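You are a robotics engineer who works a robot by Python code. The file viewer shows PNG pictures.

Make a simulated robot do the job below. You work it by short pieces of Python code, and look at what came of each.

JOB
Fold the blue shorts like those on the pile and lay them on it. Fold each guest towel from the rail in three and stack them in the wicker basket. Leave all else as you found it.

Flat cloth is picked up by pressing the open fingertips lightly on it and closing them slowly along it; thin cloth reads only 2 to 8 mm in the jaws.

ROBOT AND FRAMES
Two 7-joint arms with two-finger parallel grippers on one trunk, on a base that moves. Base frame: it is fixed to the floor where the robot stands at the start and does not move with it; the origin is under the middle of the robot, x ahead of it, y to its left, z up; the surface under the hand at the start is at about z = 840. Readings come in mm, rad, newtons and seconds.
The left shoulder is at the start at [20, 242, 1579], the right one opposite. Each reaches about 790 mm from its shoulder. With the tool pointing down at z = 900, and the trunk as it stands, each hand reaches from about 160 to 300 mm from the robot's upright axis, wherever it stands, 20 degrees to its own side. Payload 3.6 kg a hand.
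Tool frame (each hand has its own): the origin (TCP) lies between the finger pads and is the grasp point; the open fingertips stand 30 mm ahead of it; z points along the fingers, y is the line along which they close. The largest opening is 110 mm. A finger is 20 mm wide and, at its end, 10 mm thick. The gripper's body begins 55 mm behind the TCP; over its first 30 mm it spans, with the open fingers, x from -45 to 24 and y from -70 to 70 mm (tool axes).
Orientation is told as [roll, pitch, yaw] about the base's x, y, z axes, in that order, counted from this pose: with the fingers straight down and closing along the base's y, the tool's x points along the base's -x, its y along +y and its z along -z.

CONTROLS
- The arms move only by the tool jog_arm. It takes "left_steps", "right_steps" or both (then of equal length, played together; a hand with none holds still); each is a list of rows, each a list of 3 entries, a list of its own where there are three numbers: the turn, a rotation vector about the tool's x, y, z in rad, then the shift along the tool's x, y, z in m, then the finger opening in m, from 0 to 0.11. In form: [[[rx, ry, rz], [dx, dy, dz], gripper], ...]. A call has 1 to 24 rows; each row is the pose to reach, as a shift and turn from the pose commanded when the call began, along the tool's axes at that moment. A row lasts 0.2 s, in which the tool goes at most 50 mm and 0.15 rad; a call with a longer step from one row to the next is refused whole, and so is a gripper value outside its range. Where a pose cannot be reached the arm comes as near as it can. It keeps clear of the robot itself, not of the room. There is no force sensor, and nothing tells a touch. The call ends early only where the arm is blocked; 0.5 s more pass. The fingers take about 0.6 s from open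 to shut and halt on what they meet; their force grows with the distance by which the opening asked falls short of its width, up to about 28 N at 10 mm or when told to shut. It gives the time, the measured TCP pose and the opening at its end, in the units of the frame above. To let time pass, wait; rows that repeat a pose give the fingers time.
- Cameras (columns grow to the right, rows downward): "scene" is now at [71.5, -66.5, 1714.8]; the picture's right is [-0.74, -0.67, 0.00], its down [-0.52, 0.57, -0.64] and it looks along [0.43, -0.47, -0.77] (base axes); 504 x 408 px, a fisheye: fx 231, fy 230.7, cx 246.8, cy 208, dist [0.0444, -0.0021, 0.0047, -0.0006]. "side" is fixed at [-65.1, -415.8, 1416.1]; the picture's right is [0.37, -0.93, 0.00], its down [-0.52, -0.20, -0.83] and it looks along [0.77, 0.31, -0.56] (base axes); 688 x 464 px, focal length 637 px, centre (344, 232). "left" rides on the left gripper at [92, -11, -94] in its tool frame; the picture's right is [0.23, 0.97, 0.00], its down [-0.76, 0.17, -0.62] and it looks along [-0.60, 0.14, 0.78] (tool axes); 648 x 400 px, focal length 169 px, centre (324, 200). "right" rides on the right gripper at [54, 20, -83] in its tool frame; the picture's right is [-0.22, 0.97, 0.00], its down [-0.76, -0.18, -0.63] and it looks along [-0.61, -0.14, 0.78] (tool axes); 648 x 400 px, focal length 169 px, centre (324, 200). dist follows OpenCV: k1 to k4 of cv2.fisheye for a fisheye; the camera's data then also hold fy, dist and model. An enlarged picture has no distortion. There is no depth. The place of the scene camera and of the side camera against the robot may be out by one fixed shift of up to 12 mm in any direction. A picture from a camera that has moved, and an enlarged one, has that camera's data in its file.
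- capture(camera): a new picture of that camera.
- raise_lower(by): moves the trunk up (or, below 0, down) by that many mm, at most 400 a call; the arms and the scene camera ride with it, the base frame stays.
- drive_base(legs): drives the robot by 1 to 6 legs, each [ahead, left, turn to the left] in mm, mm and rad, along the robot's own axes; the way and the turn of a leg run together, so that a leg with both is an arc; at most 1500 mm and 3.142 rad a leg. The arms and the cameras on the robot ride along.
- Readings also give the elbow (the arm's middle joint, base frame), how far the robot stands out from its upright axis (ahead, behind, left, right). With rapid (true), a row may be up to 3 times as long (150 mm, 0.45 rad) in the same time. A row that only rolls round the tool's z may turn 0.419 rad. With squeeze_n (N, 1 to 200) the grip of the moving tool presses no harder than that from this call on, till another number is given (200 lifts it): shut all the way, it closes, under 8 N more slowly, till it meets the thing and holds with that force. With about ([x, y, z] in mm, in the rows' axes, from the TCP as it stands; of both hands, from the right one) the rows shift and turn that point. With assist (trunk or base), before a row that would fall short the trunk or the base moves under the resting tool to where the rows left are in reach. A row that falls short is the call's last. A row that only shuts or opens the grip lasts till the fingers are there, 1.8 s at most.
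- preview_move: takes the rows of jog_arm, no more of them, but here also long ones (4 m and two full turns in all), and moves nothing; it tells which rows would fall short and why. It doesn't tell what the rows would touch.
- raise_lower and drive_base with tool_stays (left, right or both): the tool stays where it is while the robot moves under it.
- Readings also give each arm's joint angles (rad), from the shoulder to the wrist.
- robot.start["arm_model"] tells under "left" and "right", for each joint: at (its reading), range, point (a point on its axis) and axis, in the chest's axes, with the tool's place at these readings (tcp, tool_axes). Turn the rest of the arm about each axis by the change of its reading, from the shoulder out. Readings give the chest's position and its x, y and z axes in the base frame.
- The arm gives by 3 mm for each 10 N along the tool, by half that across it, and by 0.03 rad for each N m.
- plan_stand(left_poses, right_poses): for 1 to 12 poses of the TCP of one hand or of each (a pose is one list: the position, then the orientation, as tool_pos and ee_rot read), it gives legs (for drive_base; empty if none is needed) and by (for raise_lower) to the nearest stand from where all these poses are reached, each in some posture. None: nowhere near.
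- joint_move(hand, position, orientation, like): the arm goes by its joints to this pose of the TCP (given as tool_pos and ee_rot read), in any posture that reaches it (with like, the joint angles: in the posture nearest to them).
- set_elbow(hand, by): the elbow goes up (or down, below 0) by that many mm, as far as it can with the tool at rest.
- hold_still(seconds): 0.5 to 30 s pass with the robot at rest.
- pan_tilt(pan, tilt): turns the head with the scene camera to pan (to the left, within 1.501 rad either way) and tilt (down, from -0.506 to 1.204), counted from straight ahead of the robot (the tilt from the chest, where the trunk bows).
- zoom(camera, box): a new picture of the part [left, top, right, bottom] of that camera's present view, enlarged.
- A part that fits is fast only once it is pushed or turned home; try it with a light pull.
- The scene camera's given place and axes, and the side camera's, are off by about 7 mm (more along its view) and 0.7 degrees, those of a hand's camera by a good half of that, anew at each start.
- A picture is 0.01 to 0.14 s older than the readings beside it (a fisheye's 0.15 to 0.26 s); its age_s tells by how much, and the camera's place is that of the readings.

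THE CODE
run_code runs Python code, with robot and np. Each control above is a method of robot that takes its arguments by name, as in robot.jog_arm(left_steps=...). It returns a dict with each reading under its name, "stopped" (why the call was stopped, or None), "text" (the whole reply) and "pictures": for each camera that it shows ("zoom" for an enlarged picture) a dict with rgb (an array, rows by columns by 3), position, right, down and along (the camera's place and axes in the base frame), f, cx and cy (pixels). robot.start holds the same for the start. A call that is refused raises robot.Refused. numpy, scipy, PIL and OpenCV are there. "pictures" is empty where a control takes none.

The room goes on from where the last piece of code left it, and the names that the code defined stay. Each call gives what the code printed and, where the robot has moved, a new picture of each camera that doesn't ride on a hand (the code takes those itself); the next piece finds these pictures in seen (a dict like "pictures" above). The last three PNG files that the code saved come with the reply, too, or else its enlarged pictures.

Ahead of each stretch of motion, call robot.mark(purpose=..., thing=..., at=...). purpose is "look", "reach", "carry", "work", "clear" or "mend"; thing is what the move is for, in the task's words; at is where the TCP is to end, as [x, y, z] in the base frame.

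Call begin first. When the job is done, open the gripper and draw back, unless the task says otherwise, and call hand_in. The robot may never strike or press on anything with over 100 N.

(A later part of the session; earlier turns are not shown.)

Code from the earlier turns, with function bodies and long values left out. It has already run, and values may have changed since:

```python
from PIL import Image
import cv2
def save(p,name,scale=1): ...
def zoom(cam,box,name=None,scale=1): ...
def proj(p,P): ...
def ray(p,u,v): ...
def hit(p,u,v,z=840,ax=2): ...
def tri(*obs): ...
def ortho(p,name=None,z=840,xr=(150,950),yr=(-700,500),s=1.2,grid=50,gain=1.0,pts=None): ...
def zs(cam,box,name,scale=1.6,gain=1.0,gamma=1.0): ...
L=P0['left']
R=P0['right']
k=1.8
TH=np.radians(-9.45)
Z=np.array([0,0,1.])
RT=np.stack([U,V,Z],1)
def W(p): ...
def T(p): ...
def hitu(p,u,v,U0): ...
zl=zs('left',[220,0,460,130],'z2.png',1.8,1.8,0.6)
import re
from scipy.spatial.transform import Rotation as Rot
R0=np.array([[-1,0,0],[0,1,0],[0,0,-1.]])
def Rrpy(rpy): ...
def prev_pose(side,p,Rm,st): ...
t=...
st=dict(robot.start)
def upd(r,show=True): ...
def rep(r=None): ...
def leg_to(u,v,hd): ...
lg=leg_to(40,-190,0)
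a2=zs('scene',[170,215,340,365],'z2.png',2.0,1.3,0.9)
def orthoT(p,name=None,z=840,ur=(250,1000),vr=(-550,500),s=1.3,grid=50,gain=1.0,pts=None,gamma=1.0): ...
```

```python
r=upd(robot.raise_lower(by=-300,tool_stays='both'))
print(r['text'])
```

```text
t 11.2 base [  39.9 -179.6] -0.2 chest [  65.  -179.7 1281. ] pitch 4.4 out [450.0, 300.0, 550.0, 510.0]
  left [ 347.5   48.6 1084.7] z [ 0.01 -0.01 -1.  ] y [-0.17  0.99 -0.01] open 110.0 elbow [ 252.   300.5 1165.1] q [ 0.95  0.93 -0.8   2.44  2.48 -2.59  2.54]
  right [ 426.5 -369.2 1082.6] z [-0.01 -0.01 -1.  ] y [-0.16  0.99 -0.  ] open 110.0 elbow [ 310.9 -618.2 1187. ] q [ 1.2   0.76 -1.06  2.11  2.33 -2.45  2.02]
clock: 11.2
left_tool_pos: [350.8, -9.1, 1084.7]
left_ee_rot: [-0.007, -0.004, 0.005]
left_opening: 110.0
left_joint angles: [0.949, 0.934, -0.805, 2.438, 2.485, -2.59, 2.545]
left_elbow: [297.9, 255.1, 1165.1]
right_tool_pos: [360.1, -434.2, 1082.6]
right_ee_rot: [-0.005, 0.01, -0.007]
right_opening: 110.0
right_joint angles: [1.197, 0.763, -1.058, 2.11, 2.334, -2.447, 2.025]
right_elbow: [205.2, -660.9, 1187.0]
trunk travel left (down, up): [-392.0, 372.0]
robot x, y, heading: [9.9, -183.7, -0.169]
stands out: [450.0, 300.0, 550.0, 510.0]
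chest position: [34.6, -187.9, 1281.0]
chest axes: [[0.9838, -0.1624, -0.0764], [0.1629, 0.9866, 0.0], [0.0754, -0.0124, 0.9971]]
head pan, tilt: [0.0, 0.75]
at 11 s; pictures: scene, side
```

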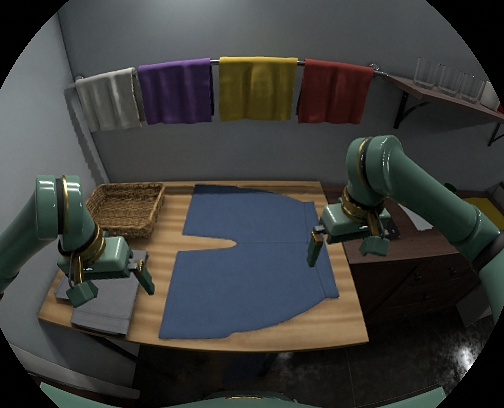

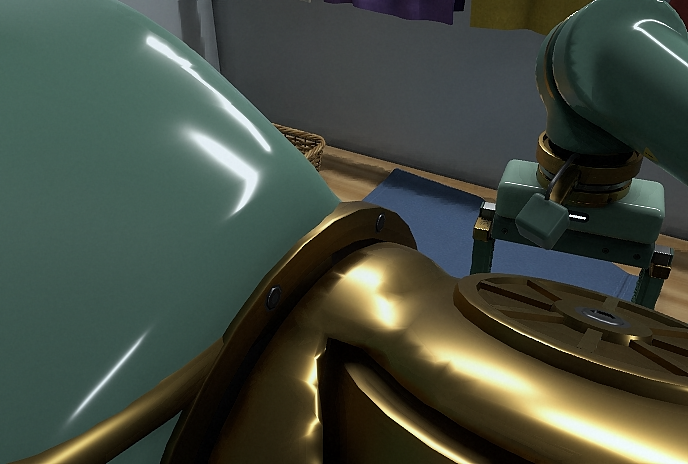

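```python
AM=robot.start['arm_model']
def rotm(a,t):
    K=np.array([[0,-a[2],a[1]],[a[2],0,-a[0]],[-a[1],a[0],0]]); return np.eye(3)+np.sin(t)*K+(1-np.cos(t))*K@K
MD={s:dict(at=np.array(AM[s]['at']),rng=np.array(AM[s]['range']),pt=np.array(AM[s]['point']),ax=np.array([np.array(a)/np.linalg.norm(a) for a in AM[s]['axis']]),tcp=np.array(AM[s]['tcp']),Rt=np.array(AM[s]['tool_axes']).T) for s in AM}
def fk(s,q,full=False):
    m=MD[s];Rm=np.eye(3);t=np.zeros(3);pts=[];axs=[]
    for i in range(7):
        pts.append(Rm@m['pt'][i]+t);axs.append(Rm@m['ax'][i])
        Ri=rotm(m['ax'][i],q[i]-m['at'][i]); t=Rm@(m['pt'][i]-Ri@m['pt'][i])+t; Rm=Rm@Ri
    p=Rm@m['tcp']+t
    return (p,Rm@m['Rt'],np.array(pts),np.array(axs)) if full else (p,Rm@m['Rt'])
def chestT():
    return RT.T@np.array(st['chest position']), RT.T@np.array(st['chest axes']).T
def chest_at(u,v,hd,dz,fw=None,pitch=None):
    if pitch is None: pitch=max(0,(-dz-235)*0.068)
    if fw is None: fw=326*np.sin(np.radians(pitch))
    Rz=rotm(Z,np.radians(hd))
    return np.array([u,v,1578.5+dz])+Rz@np.array([fw,0,0]), Rz@rotm(np.array([0,1.,0]),np.radians(pitch))
def ik(s,p,Rm,q0,ch=None,it=60):
    c,Rc=ch if ch is not None else chestT()
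    pc=Rc.T@(np.asarray(p,float)-c);Rd=Rc.T@Rm;q=np.array(q0,float);m=MD[s]
    for i in range(it):
        pp,RR,pts,axs=fk(s,q,True)
        e=np.r_[(pc-pp)/300,Rot.from_matrix(Rd@RR.T).as_rotvec()]
        if np.linalg.norm(e)<1e-3: break
        J=np.vstack([np.cross(axs,pp-pts).T/300,axs.T])
        mid=m['rng'].mean(1);hw=(m['rng'][:,1]-m['rng'][:,0])/2
        w=1/(1+20*np.abs((q-mid)/hw)**12)
        dq=(w[:,None]*J.T)@np.linalg.solve((J*w)@J.T+1e-3*np.eye(6),e)
        n=np.abs(dq).max(); dq*=min(1,0.25/n)
        q=np.clip(q+dq,m['rng'][:,0]+.02,m['rng'][:,1]-.02)
    pp,RR,pts,axs=fk(s,q,True)
    return q,np.linalg.norm(pc-pp),np.linalg.norm(Rot.from_matrix(Rd@RR.T).as_rotvec()),c+Rc@pts[3],c+Rc@pts[5]
for s in ('left','right'):
    c,Rc=chestT();p,Rm=fk(s,st[s+'_joint angles']);print(s,(c+Rc@p).round(1),T(st[s+'_tool_pos']),np.abs(Rc@Rm-RT.T@Rrpy(st[s+'_ee_rot'])).max())
def ori(yaw=0,fwd=0,side=0):
    # table frame: yaw about z, then lean the fingers toward +v (side) and toward +u (fwd), degrees
    return rotm(np.array([0,-1.,0]),np.radians(fwd))@rotm(np.array([1.,0,0]),np.radians(side))@rotm(Z,np.radians(yaw))@R0
print(ori(0,30)[:,2],ori(0,0,30)[:,2])
def meas(s): return RT.T@np.array(st[s+'_tool_pos']), RT.T@Rrpy(st[s+'_ee_rot'])
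CMD={}
def sync(*ss):
    for s in (ss or ('left','right')):
        p,Rm=meas(s); CMD[s]=[p,Rm,CMD[s][2] if s in CMD else st[s+'_opening']]
sync()
from scipy.interpolate import PchipInterpolator, CubicSpline
def path(s,wps,start=None):
    # wps: list of (row index, pos, R, opening) ; smooth through them, at rest at both ends
    p0,Rs,g0=start if start is not None else CMD[s]
    ts=[0];ps=[np.array(p0,float)];Rs_=[Rs];gs=[g0]
    for t,p,Rm,g in wps:
        ts.append(t);ps.append(ps[-1] if p is None else np.array(p,float));Rs_.append(Rs_[-1] if Rm is None else Rm);gs.append(gs[-1] if g is None else g)
    ts=np.array(ts,float);tt=np.arange(1,int(ts[-1])+1)
    def pch(vals):
        vals=np.array(vals,float)
        t2=np.r_[-1,ts,ts[-1]+1]; v2=np.concatenate([vals[:1],vals,vals[-1:]])
        return 0.6*PchipInterpolator(t2,v2,axis=0)(tt)+0.4*PchipInterpolator(ts,vals,axis=0)(tt)
    qs=[Rot.from_matrix(Rm).as_quat() for Rm in Rs_]
    for i in range(1,len(qs)):
        if qs[i]@qs[i-1]<0: qs[i]=-qs[i]
    P=pch(ps);Q=pch(qs);G=np.interp(tt,ts,gs)
    return [(P[i],Rot.from_quat(Q[i]/np.linalg.norm(Q[i])).as_matrix(),G[i]) for i in range(len(tt))]
def rows(s,tr,start=None):
    p0,Rs,_=start if start is not None else CMD[s]
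    return [[[float(x) for x in Rot.from_matrix(Rs.T@Rm).as_rotvec()],[float(x) for x in Rs.T@(p-p0)/1000],float(np.clip(g,0,110))/1000] for p,Rm,g in tr]
def steps(s,tr):
    p0,Rs,_=CMD[s];mx=0;mr=0
    for p,Rm,g in tr:
        mx=max(mx,np.linalg.norm(p-p0));mr=max(mr,np.linalg.norm(Rot.from_matrix(Rs.T@Rm).as_rotvec()));p0,Rs=p,Rm
    return round(mx,1),round(mr,3)
def check(s,tr,ch=None,q=None,every=3,quiet=False):
    q=np.array(st[s+'_joint angles']) if q is None else q;worst=0
    for i,(p,Rm,g) in enumerate(tr):
        q,e,er,el,wr=ik(s,p,Rm,q,ch); worst=max(worst,e+300*er)
        if not quiet and (i%every==every-1 or e>2 or i==len(tr)-1): print('  ',s[0],i+1,p.round(),'err',round(e,1),round(er,2),'elb',el.round(),'q',q.round(2))
    return q,worst
def preview(L=None,R=None):
    kw={}
    for s,tr in (('left',L),('right',R)):
        if tr: kw[s+'_steps']=rows(s,tr); print(s,len(tr),'max step',steps(s,tr))
    t=robot.preview_move(**kw)['text'];print(t);return t
def go(L=None,R=None,show=True,**kw):
    n=max(len(L or []),len(R or []))
    if L: L=L+[L[-1]]*(n-len(L))
    if R: R=R+[R[-1]]*(n-len(R))
    for i in range(0,n,24):
        a={}
        for s,tr in (('left',L),('right',R)):
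            if tr: a[s+'_steps']=rows(s,tr[i:i+24])
        r=upd(robot.jog_arm(**a,**kw),False)
        for s,tr in (('left',L),('right',R)):
            if tr: CMD[s]=list(tr[i:i+24][-1])
        if r.get('stopped') or 'short' in r['text']:
            print('!!',r['text'][:600]); rep(r); sync(); raise RuntimeError('move ended short')
    if show: rep(r)
    return r
def mark(purpose,thing,p): robot.mark(purpose=purpose,thing=thing,at=[float(x) for x in W(p).round()])
def cap(cam,name=None,scale=2):
    p=robot.capture(camera=cam)['pictures'][cam]
    if name: save(p,name,scale)
    return p
# reach study
for dz,bu in ((-300,105),(-400,105),(-450,105),(-500,100),(-550,90)):
    ch=chest_at(bu,-180,0,dz);out=[]
    for p,Rm in (([335,20,872],ori(-90)),([400,20,1150],ori(-90,20)),([400,20,1150],ori(-90,0)),([700,20,880],ori(-90)),([750,20,880],ori(-90)),([800,20,880],ori(-90)),([700,20,880],ori(-90,-25))):
        q,e,er,el,wr=ik('left',p,Rm,[0.9,.8,-.8,2,2,-2.3,.5],ch,200);out.append(round(e+300*er))
    print(dz,ch[0].round(),out)
```

```text
left [ 347.4   49.3 1084.9] [ 347.5   48.6 1084.7] 0.0019873681328388126
right [ 426.1 -369.4 1082.6] [ 426.5 -369.2 1082.6] 0.0020006791327707163
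[ 0.5        0.        -0.8660254] [ 0.         0.5       -0.8660254]
-300 [ 130. -180. 1278.] [0, 100, 0, 0, 43, 99, 87]
-400 [ 168. -180. 1178.] [125, 61, 2, 0, 0, 33, 4]
-450 [ 187. -180. 1128.] [214, 6, 110, 0, 0, 0, 0]
-500 [ 201. -180. 1078.] [256, 94, 199, 0, 0, 0, 0]
-550 [ 209. -180. 1028.] [250, 160, 267, 0, 0, 0, 36]
at 11 s; pictures: none, as the robot has not moved
```

```python
Lt=path('left',[(16,[345,18,905],ori(-90),58)])
Rt=path('right',[(16,[460,-418,905],ori(90),58)])
check('left',Lt,every=4);check('right',Rt,every=4);preview(Lt,Rt);
```

```text
l 4 [ 347.   43. 1050.] err 0.0 0.0 elb [ 239.  287. 1125.] q [ 0.76  0.86 -0.74  2.43  2.39 -2.68  2.24]
   l 8 [346.  33. 995.] err 0.0 0.0 elb [ 207.  261. 1071.] q [ 0.51  0.75 -0.66  2.37  2.18 -2.75  1.61]
   l 12 [345.  24. 940.] err 0.0 0.0 elb [ 161.  218. 1019.] q [ 0.27  0.57 -0.55  2.28  1.9  -2.79  0.86]
   l 16 [345.  18. 905.] err 0.0 0.0 elb [122. 168. 987.] q [ 0.12  0.38 -0.43  2.21  1.65 -2.8   0.31]
   r 4 [ 433. -379. 1048.] err 0.0 0.0 elb [ 294. -615. 1150.] q [ 1.02  0.75 -0.95  2.08  2.22 -2.49  1.69]
   r 8 [ 443. -394.  994.] err 0.0 0.0 elb [ 263. -601. 1095.] q [ 0.76  0.68 -0.77  2.    2.02 -2.53  1.09]
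   r 12 [ 454. -409.  939.] err 0.0 0.0 elb [ 229. -569. 1044.] q [ 0.53  0.54 -0.56  1.89  1.75 -2.54  0.4 ]
   r 16 [ 460. -418.  905.] err 0.0 0.0 elb [ 208. -537. 1016.] q [ 0.42  0.42 -0.4   1.8   1.54 -2.51 -0.08]
left 16 max step (np.float64(14.8), np.float64(0.15))
right 16 max step (np.float64(15.2), np.float64(0.119))
every row is in reach
at 11 s; pictures: scene, side
```

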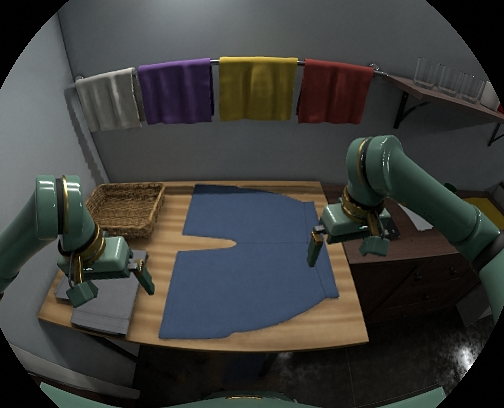

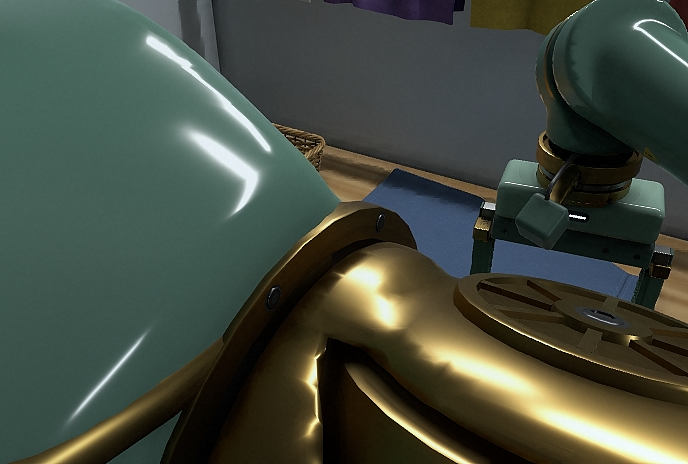

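```python
l_a=cap('left');r_a=cap('right')
Lt=path('left',[(17,[345,18,905],ori(-90),58)])
Rt=path('right',[(17,[460,-418,905],ori(90),58)])
mark('reach','blue shorts',[345,18,872])
go(Lt,Rt)
l_b=cap('left','l.png');r_b=cap('right','r.png')
```

```text
t 14.9 base [  39.9 -179.6] -0.2 chest [  65.9 -179.3 1278.1] pitch 4.5 out [480.0, 300.0, 490.0, 480.0]
  left [345.1  18.6 904.2] z [-0. -0. -1.] y [ 1.  0. -0.] open 57.9 elbow [ 167.1  237.7 1031. ] q [ 0.32  0.66 -0.71  2.22  1.59 -2.39  0.29]
  right [ 460.5 -418.4  904.1] z [-0.  0. -1.] y [-1.   -0.01  0.  ] open 57.9 elbow [ 225.7 -581.8 1047.1] q [ 0.54  0.6  -0.63  1.81  1.58 -2.28 -0.08]
at 15 s; pictures: scene, side, l.png, r.png
```

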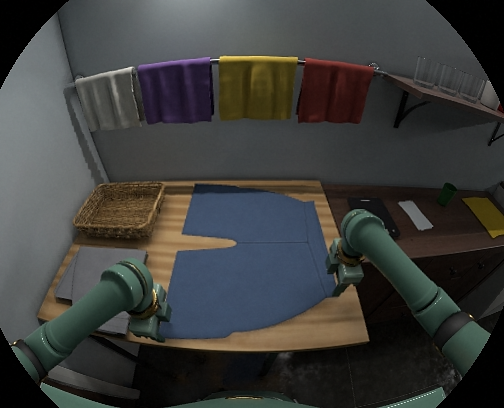

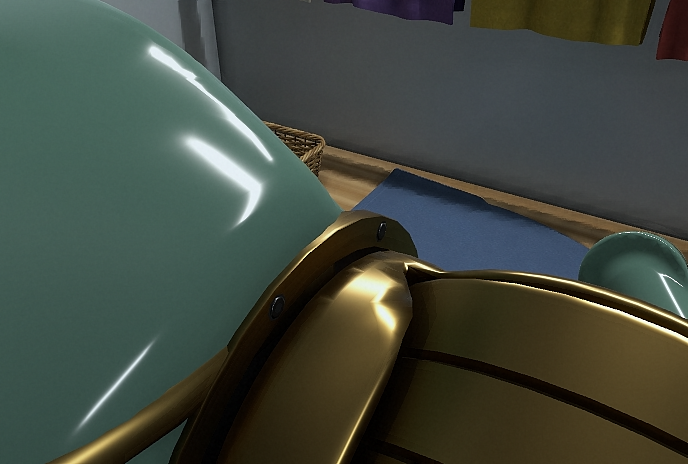

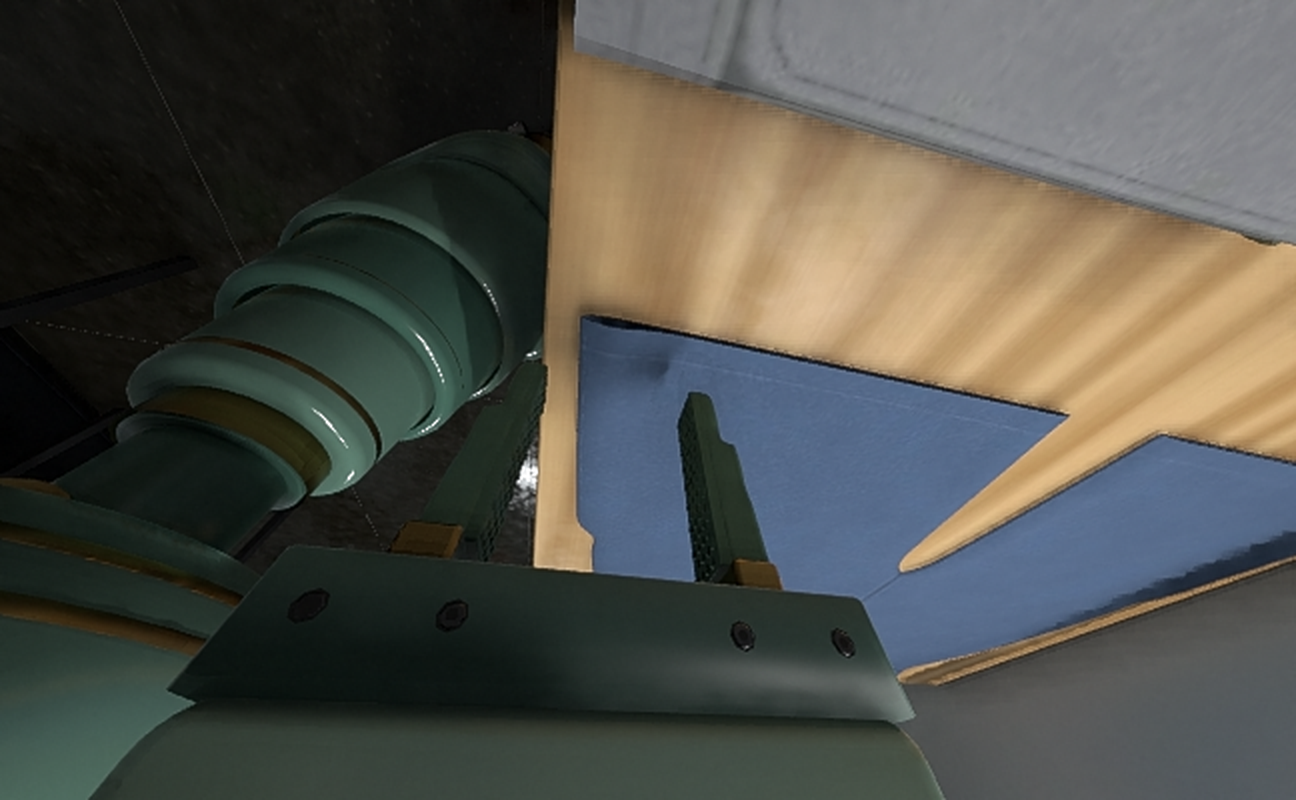

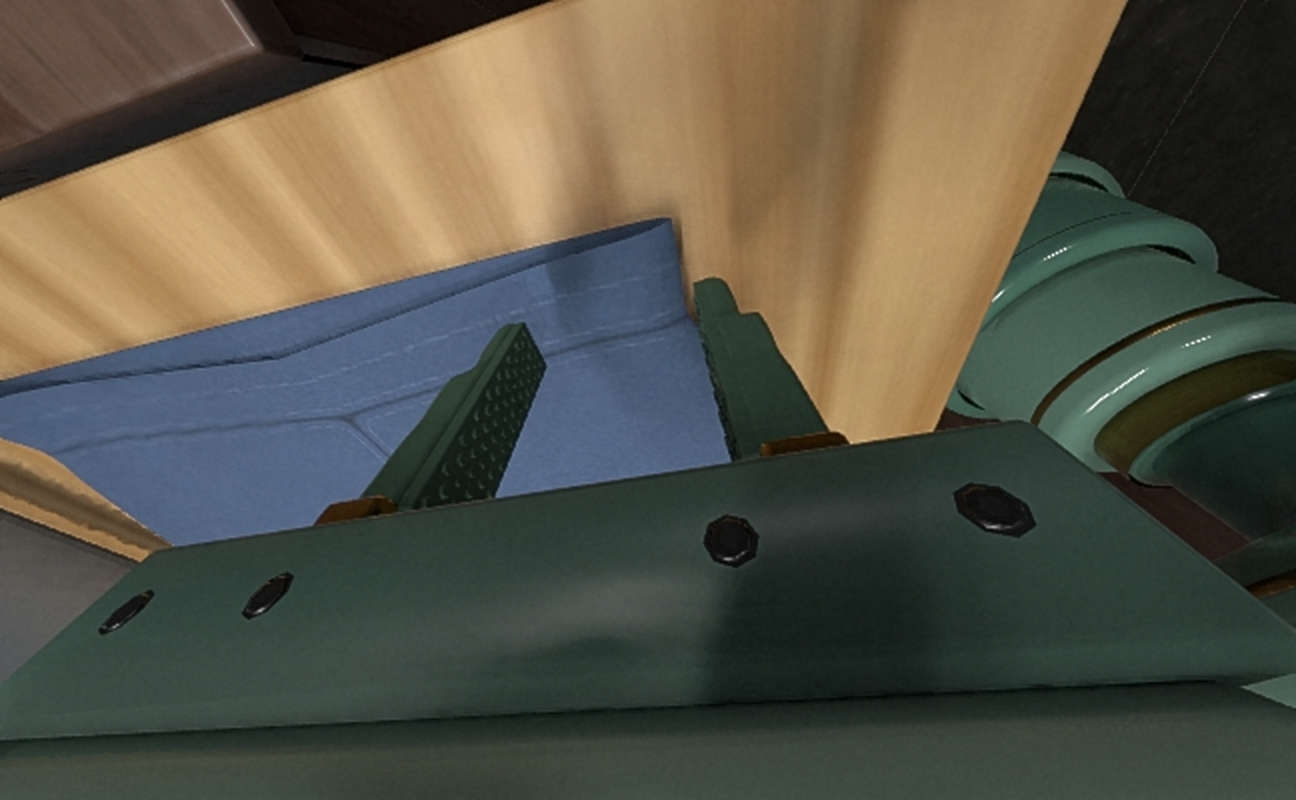

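```python
x,y,h=st['robot x, y, heading']
for (u,v) in ((381,445),(445,410),(500,340),(302,495),(225,555),(545,200)):
    o,d=ray(l_b,u/2,v/2); t=-((o[:2]-[x,y])@d[:2])/(d[:2]@d[:2]); q=o+t*d; print((u,v),T(q),np.hypot(*(q[:2]-[x,y])).round())
print('hem outer',T(tri((l_b,581/2,317/2),(L,647/2,224/2))[0]),'inner',T(tri((l_b,1070/2,415/2),(L,569/2,435/2))[0]))
print('waist',T(tri((r_b,671/2,219/2),(R,570/2,222/2))[0]),'seam',T(tri((r_b,692/2,318/2),(R,615/2,220/2))[0]),'V',T(tri((r_b,350/2,420/2),(R,651/2,399/2))[0]))
def zfit(pa,pb,ur,vr,zs_=np.arange(826,856,1.0)):
    out=[]
    for z in zs_:
        A=orthoT(pa,None,z,ur,vr,1.0,0).astype(float).mean(2);B=orthoT(pb,None,z,ur,vr,1.0,0).astype(float).mean(2)
        A=cv2.GaussianBlur(A,(0,0),1.5)-cv2.GaussianBlur(A,(0,0),12);B=cv2.GaussianBlur(B,(0,0),1.5)-cv2.GaussianBlur(B,(0,0),12)
        out.append((A*B).sum()/np.sqrt((A*A).sum()*(B*B).sum()))
    i=int(np.argmax(out));return zs_[i],round(out[i],2)
print(zfit(l_b,L,(330,560),(50,115)),zfit(r_b,R,(320,425),(-485,-380)))
orthoT(l_b,'o1.png',846,(280,480),(-80,160),4,20);orthoT(r_b,'o2.png',846,(380,580),(-520,-280),4,20);
```

```text
(381, 445) [ 107.  -225.5  720.6] 81.0
(445, 410) [ 137.9 -235.9  638.7] 113.0
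(500, 340) [ 143.4 -237.2  437.4] 118.0
(302, 495) [  86.3 -215.2  798.6] 58.0
(225, 555) [  77.8 -210.1  858.8] 49.0
(545, 200) [  21.5 -158.  -416.3] 28.0
hem outer [321.6  37.7 833.9] inner [606.   41.7 839.9]
waist [ 430.6 -440.2  832.6] seam [ 429.5 -399.7  839.8] V [ 631.5 -379.3  835.6]
(np.float64(843.0), np.float64(0.85)) (np.float64(833.0), np.float64(0.29))
at 15 s; pictures: o1.png, o2.png
```

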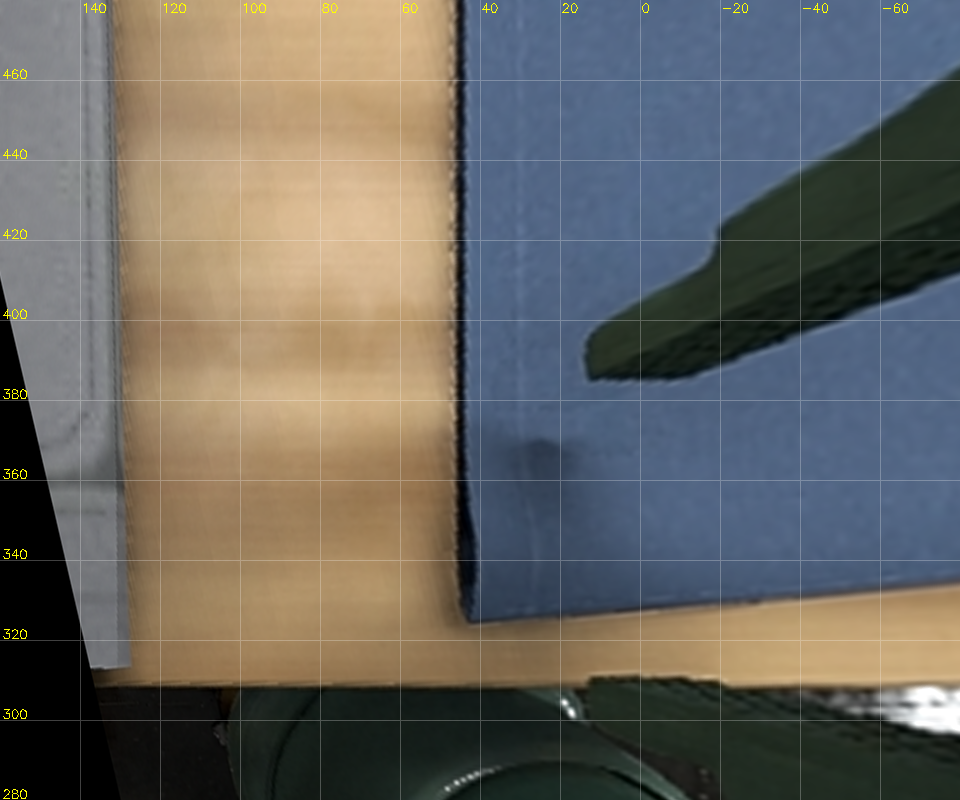

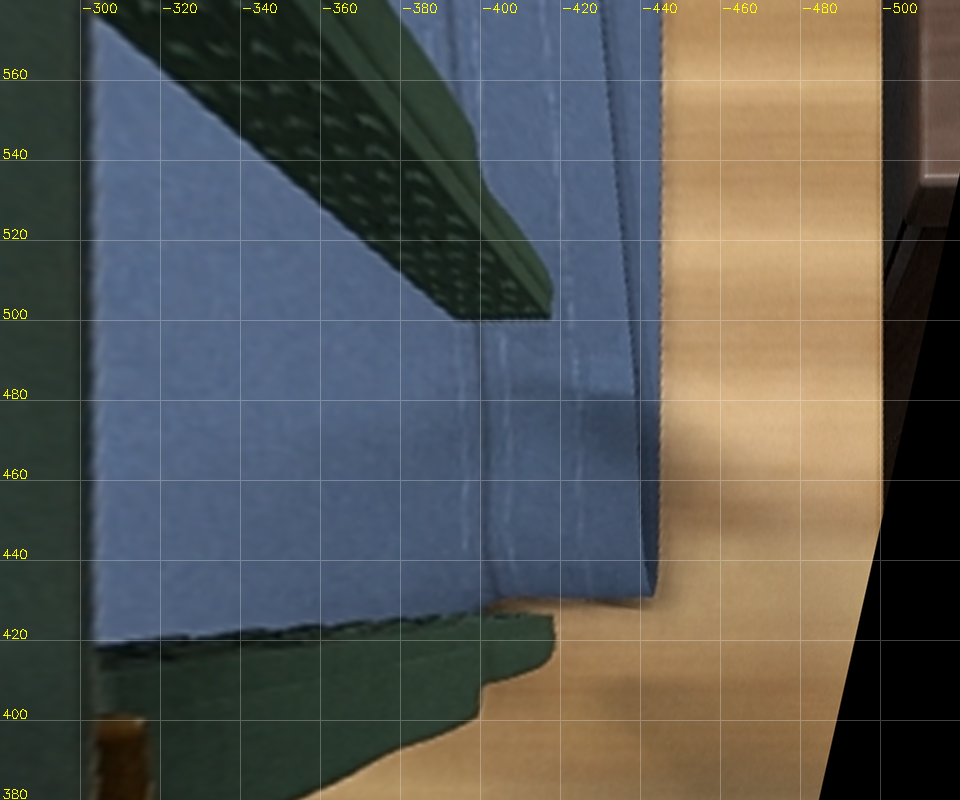

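```python
def fing_overlay(s,box,name,sc=1.6):
    z=robot.zoom(camera=s,box=box)['pictures']['zoom']
    im=np.asarray(z['rgb']).astype(float)/255; im=(np.clip(im*1.3,0,1)**0.6*255).astype(np.uint8)
    im=cv2.resize(im,None,fx=sc,fy=sc,interpolation=cv2.INTER_CUBIC)
    p=np.array(st[s+'_tool_pos']);Rm=Rrpy(st[s+'_ee_rot']);g=st[s+'_opening']/2
    for sg in (1,-1):
        for xx in (10,-10):
            for yy in (g,g+10):
                uv=proj(z,p+Rm@np.array([xx,sg*yy,30]))*sc; cv2.circle(im,(int(uv[0]),int(uv[1])),3,(255,0,0) if yy==g else (255,255,0),-1)
    Image.fromarray(im).save(name);return z
fl=fing_overlay('left',[245,145,385,235],'z1.png');fr=fing_overlay('right',[235,100,395,200],'z2.png')
```

```text
at 15 s; pictures: z1.png, z2.png
```

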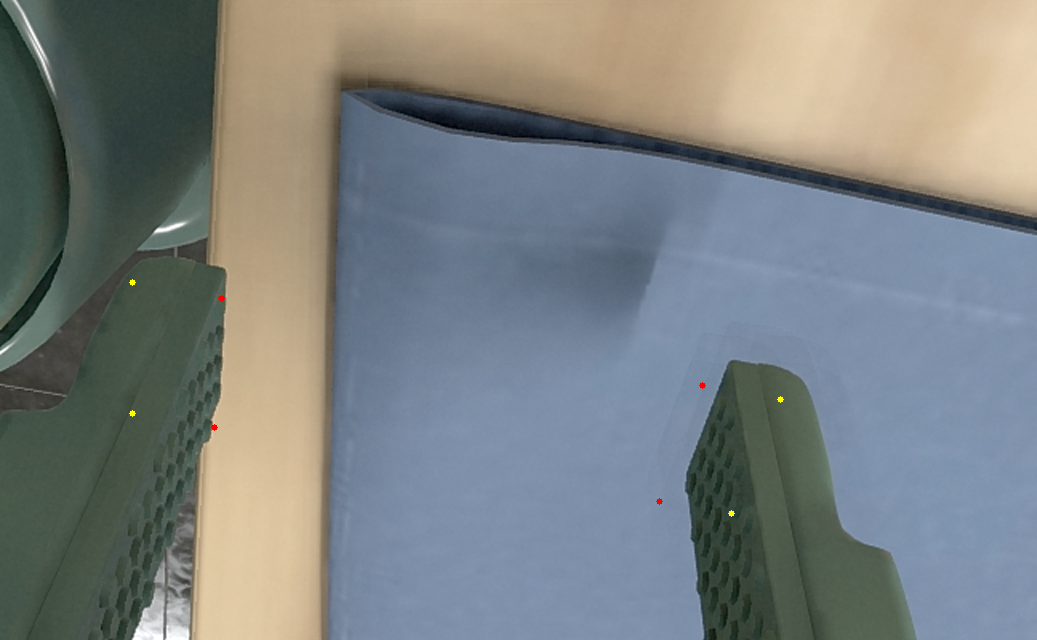

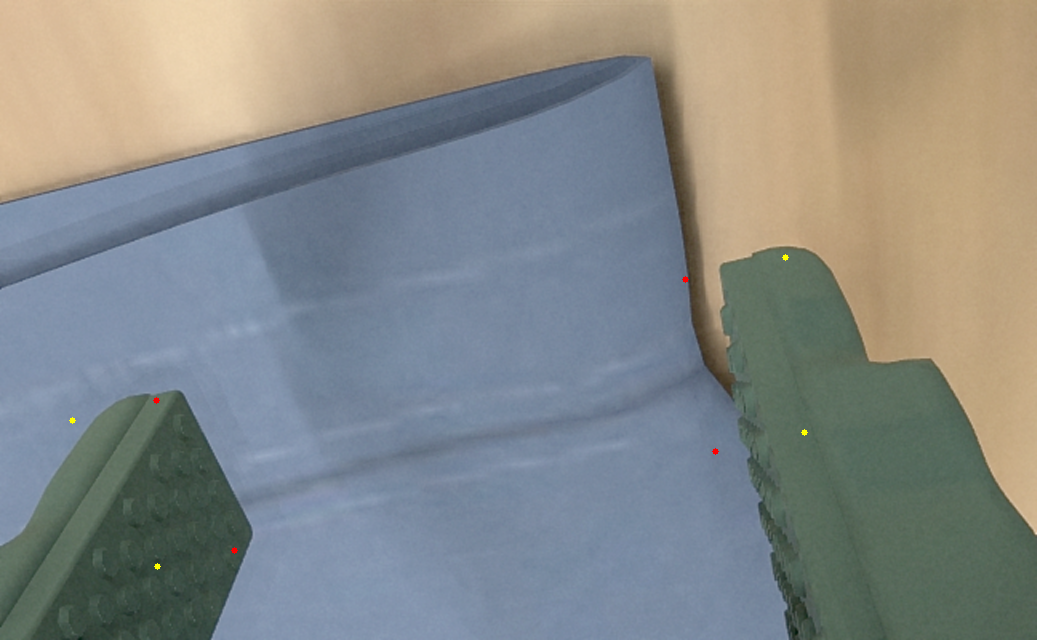

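```python
from scipy.optimize import least_squares
OFF={}
def calib(s,z,obs,sc=1.6):
    p=np.array(st[s+'_tool_pos']);Rm=Rrpy(st[s+'_ee_rot']);g=st[s+'_opening']/2
    def res(x):
        q=dict(z);q['position']=np.array(z['position'])+Rm@x
        return np.concatenate([proj(q,p+Rm@np.array([xx,sg*g,30]))*sc-np.array(uv) for xx,sg,uv in obs])
    r=least_squares(res,np.zeros(3));print(s,r.x.round(1),r.fun.round());OFF[s]=r.x
calib('left',fl,[(10,-1,(227,268)),(10,1,(731,360)),(-10,1,(686,478))])
calib('right',fr,[(10,-1,(180,390)),(-10,-1,(252,535)),(10,1,(720,266))])
def fix(p,s,rot=None):
    q=dict(p);q['position']=np.array(p['position'])+Rrpy(st[s+'_ee_rot'] if rot is None else rot)@OFF[s];return q
lb=fix(l_b,'left');rb=fix(r_b,'right');Lf=fix(L,'left',robot.start['left_ee_rot']);Rf=fix(R,'right',robot.start['right_ee_rot'])
print('hem outer',T(tri((lb,581/2,317/2),(Lf,647/2,224/2))[0]),'inner',T(tri((lb,1070/2,415/2),(Lf,569/2,435/2))[0]))
print('waist',T(tri((rb,671/2,219/2),(Rf,570/2,222/2))[0]),'seam',T(tri((rb,692/2,318/2),(Rf,615/2,220/2))[0]),'V',T(tri((rb,350/2,420/2),(Rf,651/2,399/2))[0]))
print(T(hit(lb,581/2,317/2,845)),T(hit(rb,671/2,219/2,845)))
print(zfit(lb,Lf,(330,560),(50,115)),zfit(rb,Rf,(430,560),(-490,-450)))
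```

```text
left [-6.8 -1.2  3.1] [ 1. -2.  0. -1. -2.  4.]
right [-1.1 -3.4  0.6] [-1. -2.  4.  5. -2. -2.]
hem outer [323.8  37.5 846.3] inner [605.   38.3 840.2]
waist [ 432.6 -441.2  838.6] seam [ 431.6 -401.8  844.4] V [ 628.  -381.9  840.7]
[323.4  37.  845. ] [ 434.3 -441.8  845. ]
(np.float64(826.0), np.float64(0.8)) (np.float64(839.0), np.float64(0.87))
at 15 s; pictures: none, as the robot has not moved
```

```python
go(path('left',[(5,[345,18,871],None,58)]),path('right',[(5,[456,-420,871],None,58)]))
def hz(s,name,box=None,sc=1.6):
    box=box or ([235,135,405,245] if s=='left' else [225,95,405,215])
    return zs(s,box,name,sc,1.3,0.6)
hz('left','z1.png');hz('right','z2.png');
```

```text
t 16.4 base [  39.9 -179.6] -0.2 chest [  65.  -179.9 1277.8] pitch 4.5 out [480.0, 300.0, 480.0, 470.0]
  left [344.5  18.6 872.8] z [ 0.  0. -1.] y [1. 0. 0.] open 57.6 elbow [ 149.5  228.5 1019.1] q [ 0.24  0.62 -0.69  2.14  1.41 -2.27  0.13]
  right [ 456.3 -419.5  871.2] z [ 0.  0. -1.] y [-1.   -0.01 -0.  ] open 58.0 elbow [ 212.1 -573.  1033.1] q [ 0.47  0.56 -0.6   1.76  1.44 -2.17 -0.2 ]
at 16 s; pictures: scene, side, z1.png, z2.png
```

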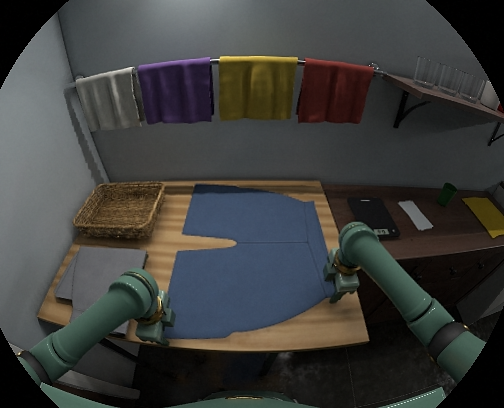

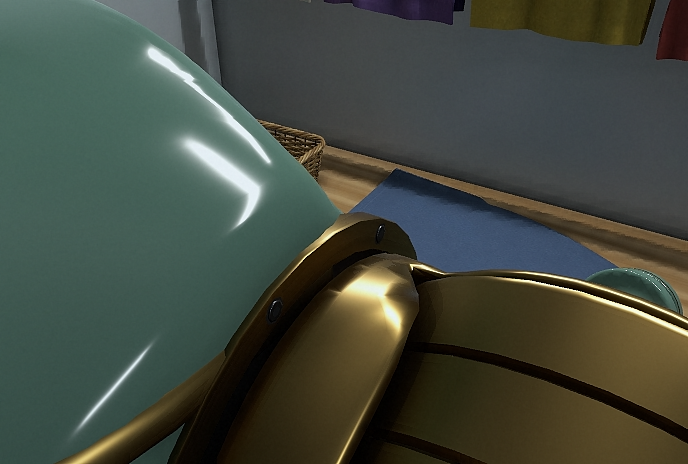

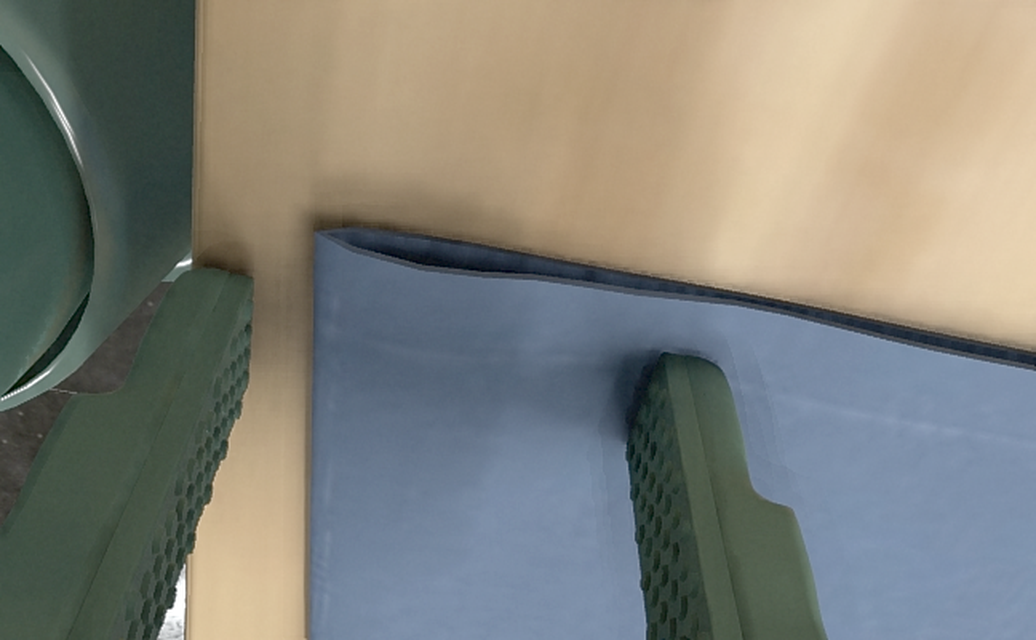

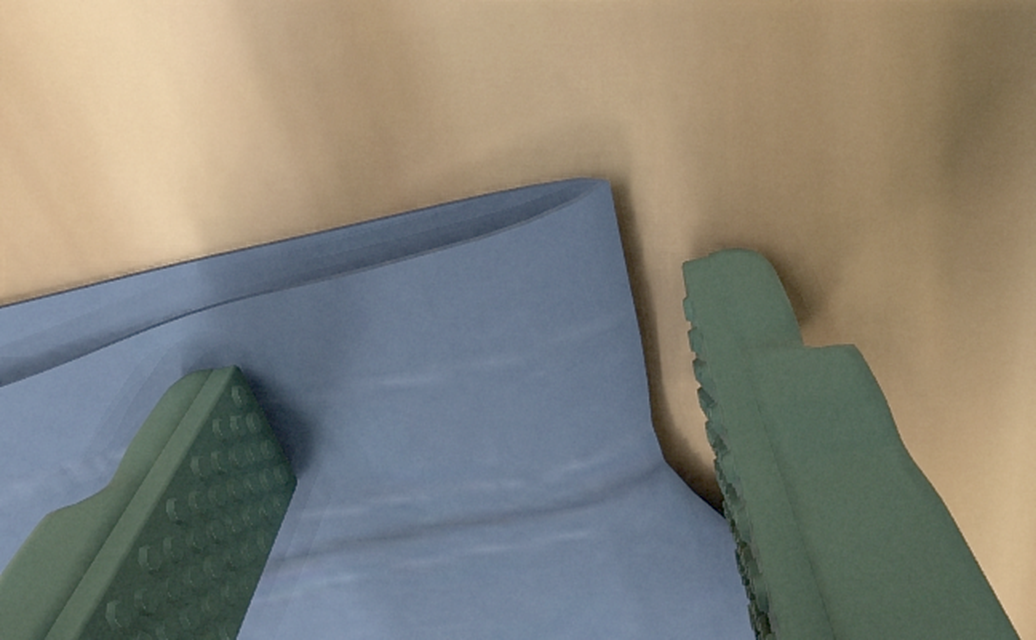

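```python
go(path('left',[(10,[345,18,871],None,0),(12,None,None,0)]),path('right',[(2,[456,-420,870],None,47),(10,None,None,0),(12,None,None,0)]))
hz('left','z1.png');hz('right','z2.png');
```

```text
t 23.5 base [  39.9 -179.6] -0.2 chest [  64.7 -179.9 1278.6] pitch 4.4 out [480.0, 300.0, 480.0, 470.0]
  left [345.1  17.6 873.3] z [ 0.01  0.   -1.  ] y [1.   0.   0.01] open 12.2 elbow [ 147.9  225.2 1016.9] q [ 0.23  0.61 -0.68  2.14  1.41 -2.28  0.13]
  right [ 456.9 -419.4  872.4] z [ 0.01  0.01 -1.  ] y [-1.   -0.   -0.01] open 5.8 elbow [ 211.  -573.3 1034.1] q [ 0.47  0.56 -0.6   1.76  1.43 -2.16 -0.2 ]
at 24 s; pictures: scene, side, z1.png, z2.png
```

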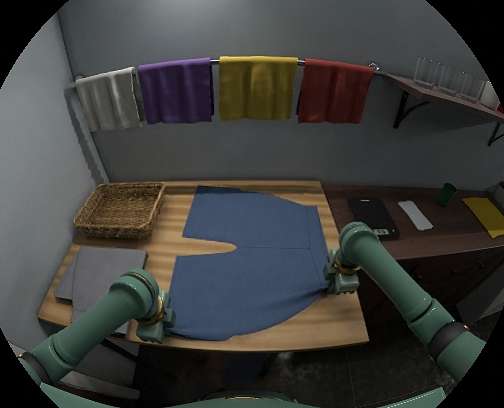

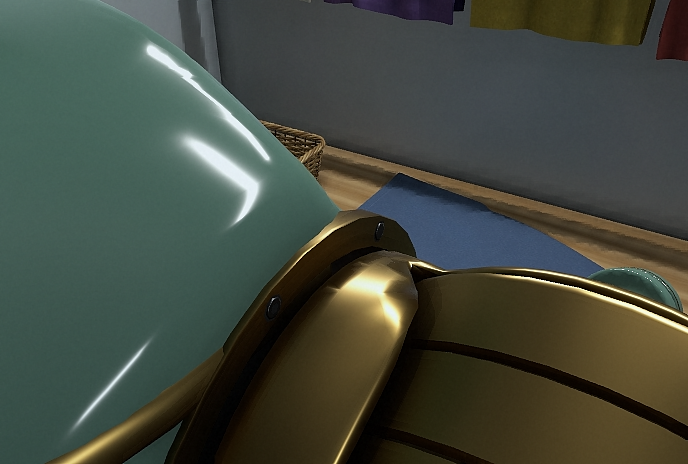

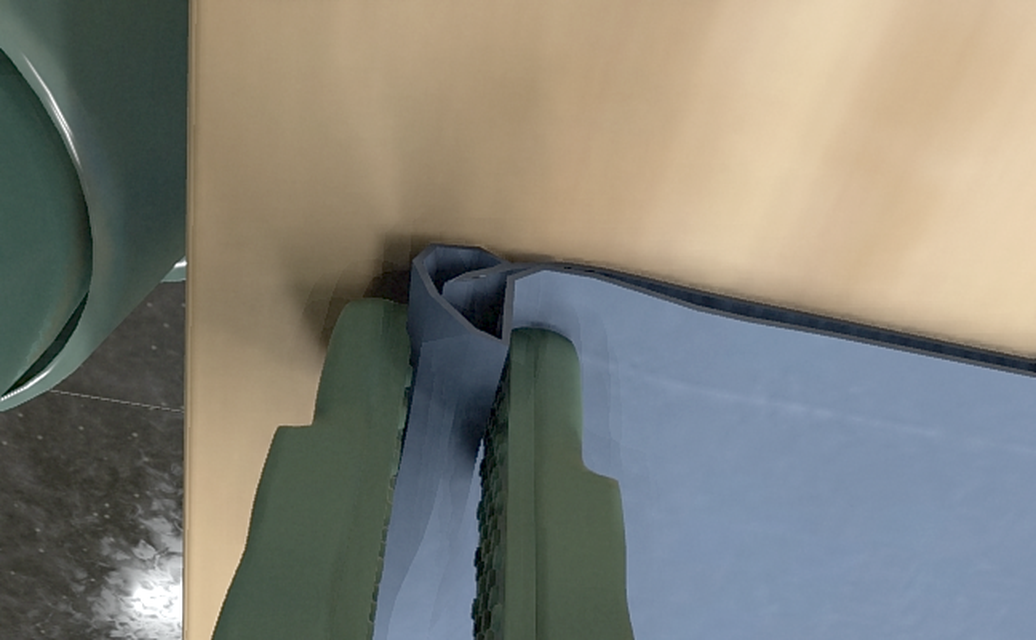

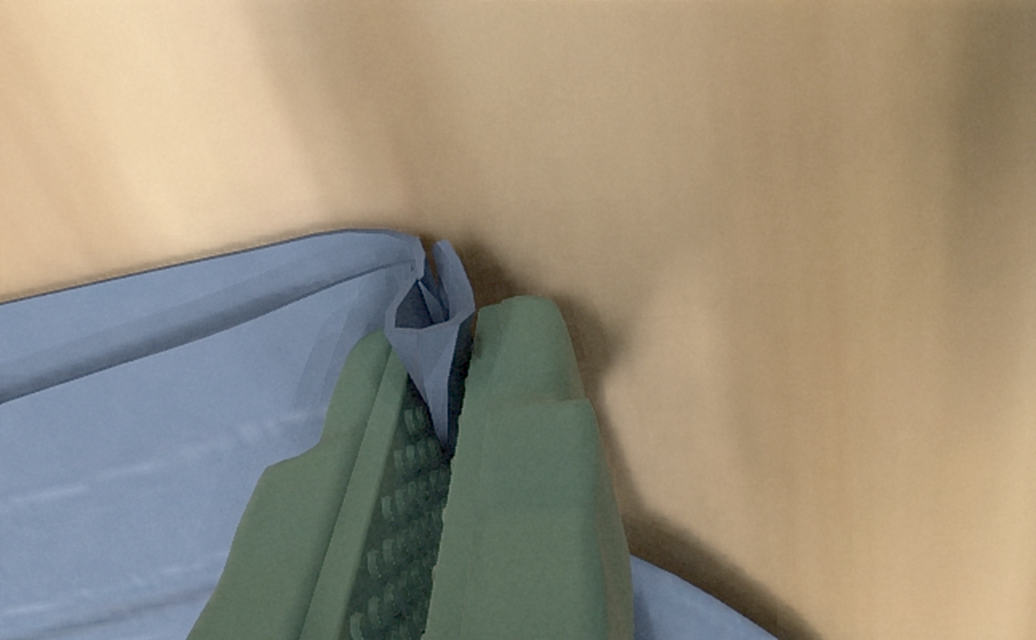

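```python
for (u,v) in ((280,60),(290,108),(362,190),(392,195),(540,255),(690,290),(715,292),(790,268),(812,230),(897,40)):
    print((u,v),[ (hit(zl,u/k,v/k,z)[:2]-[2,-2]).round() for z in (50,150)])
Lt=path('left',[(4,[345,18,930],None,0),(18,[335,18,1170],ori(-90,0),0)])
Rt=path('right',[(4,[450,-420,905],None,0),(18,[385,-418,1070],ori(90,0),0)])
check('left',Lt);check('right',Rt);preview(Lt,Rt);
```

```text
(280, 60) [array([ 120., -274.]), array([ 132., -252.])]
(290, 108) [array([ 149., -262.]), array([ 158., -242.])]
(362, 190) [array([ 190., -189.]), array([ 196., -174.])]
(392, 195) [array([ 187., -159.]), array([ 193., -147.])]
(540, 255) [array([197.,  -4.]), array([202.,  -6.])]
(690, 290) [array([187., 157.]), array([193., 141.])]
(715, 292) [array([183., 184.]), array([189., 165.])]
(790, 268) [array([147., 252.]), array([157., 227.])]
(812, 230) [array([115., 261.]), array([127., 235.])]
(897, 40) [array([-23., 278.]), array([  2., 251.])]
   l 3 [345.  18. 913.] err 0.0 0.0 elb [ 176.  245. 1040.] q [ 0.37  0.69 -0.75  2.23  1.62 -2.38  0.32]
   l 6 [345.  18. 964.] err 0.0 0.0 elb [ 216.  266. 1079.] q [ 0.59  0.78 -0.86  2.33  1.88 -2.43  0.54]
   l 9 [ 343.   18. 1024.] err 0.0 0.0 elb [ 254.  281. 1130.] q [ 0.86  0.85 -0.97  2.41  2.15 -2.44  0.71]
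   l 12 [ 340.   18. 1084.] err 0.0 0.0 elb [ 281.  288. 1186.] q [ 1.15  0.88 -1.04  2.45  2.39 -2.42  0.82]
   l 15 [ 337.   18. 1135.] err 0.0 0.0 elb [ 294.  291. 1240.] q [ 1.41  0.9  -1.11  2.44  2.57 -2.36  0.83]
   l 18 [ 335.   18. 1170.] err 0.2 0.0 elb [ 295.  294. 1280.] q [ 1.61  0.92 -1.18  2.42  2.67 -2.3   0.8 ]
   r 3 [ 452. -420.  895.] err 0.0 0.0 elb [ 217. -584. 1045.] q [ 0.51  0.6  -0.63  1.82  1.54 -2.23 -0.09]
   r 6 [ 444. -420.  927.] err 0.0 0.0 elb [ 225. -602. 1064.] q [ 0.57  0.68 -0.68  1.91  1.69 -2.3   0.04]
   r 9 [ 430. -420.  967.] err 0.0 0.0 elb [ 236. -624. 1093.] q [ 0.67  0.77 -0.76  2.03  1.87 -2.35  0.2 ]
   r 12 [ 413. -419. 1008.] err 0.0 0.0 elb [ 245. -644. 1127.] q [ 0.8   0.86 -0.83  2.15  2.04 -2.37  0.35]
   r 15 [ 397. -418. 1045.] err 0.0 0.0 elb [ 253. -657. 1158.] q [ 0.94  0.93 -0.9   2.24  2.19 -2.38  0.45]
   r 18 [ 385. -418. 1070.] err 0.2 0.0 elb [ 256. -665. 1180.] q [ 1.04  0.97 -0.94  2.29  2.29 -2.38  0.52]
left 18 max step (np.float64(20.4), np.float64(0.0))
right 18 max step (np.float64(15.0), np.float64(0.0))
every row is in reach
at 24 s; pictures: scene, side
```

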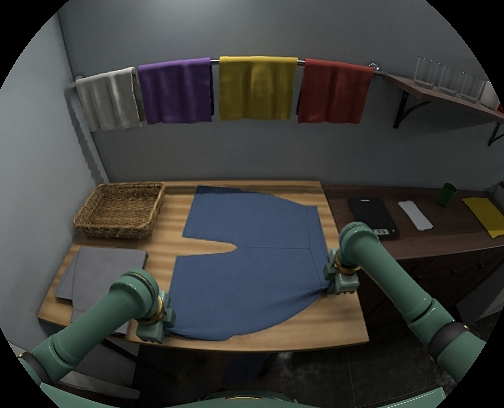

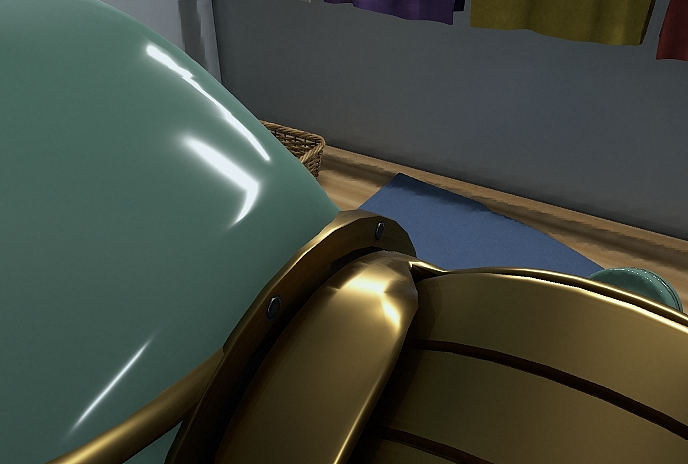

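```python
mark('work','blue shorts',[335,18,1170])
go(Lt,Rt)
def top(name='o1.png',z=846,ur=(250,1000),vr=(-550,200),s=1.4,box=None,raw=None,gain=1.3,grid=50,pts=None):
    c=robot.capture(camera='scene')['pictures']['scene']
    if box is None:
        cs=np.array([W([a,b,z]) for a in np.linspace(*ur,5) for b in np.linspace(*vr,5)]);uv=proj(c,cs)
        box=[max(0,uv[:,0].min()),max(0,uv[:,1].min()),min(504,uv[:,0].max()),min(408,uv[:,1].max())]
    zz=robot.zoom(camera='scene',box=[int(round(b)) for b in box])['pictures']['zoom']
    if raw:
        a=np.clip(np.asarray(zz['rgb'])*gain,0,255).astype(np.uint8);Image.fromarray(a).resize((a.shape[1]*2,a.shape[0]*2),Image.LANCZOS).save(raw)
    if name: orthoT(zz,name,z,ur,vr,s,grid,gain,pts)
    return zz
top(raw='z1.png');cap('right','r.png');
```

```text
t 27.5 base [  39.9 -179.7] -0.2 chest [  65.9 -179.9 1277.7] pitch 4.5 out [400.0, 300.0, 540.0, 560.0]
  left [ 334.9   17.2 1169.6] z [-0.  0. -1.] y [ 1.  0. -0.] open 2.9 elbow [ 296.   293.7 1282.9] q [ 1.63  0.92 -1.2   2.42  2.67 -2.29  0.79]
  right [ 384.4 -418.5 1069.6] z [ 0.  0. -1.] y [-1.  0. -0.] open 5.8 elbow [ 255.3 -662.  1168.8] q [ 0.99  0.95 -0.87  2.3   2.33 -2.45  0.57]
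at 28 s; pictures: scene, side, z1.png, o1.png, r.png
```

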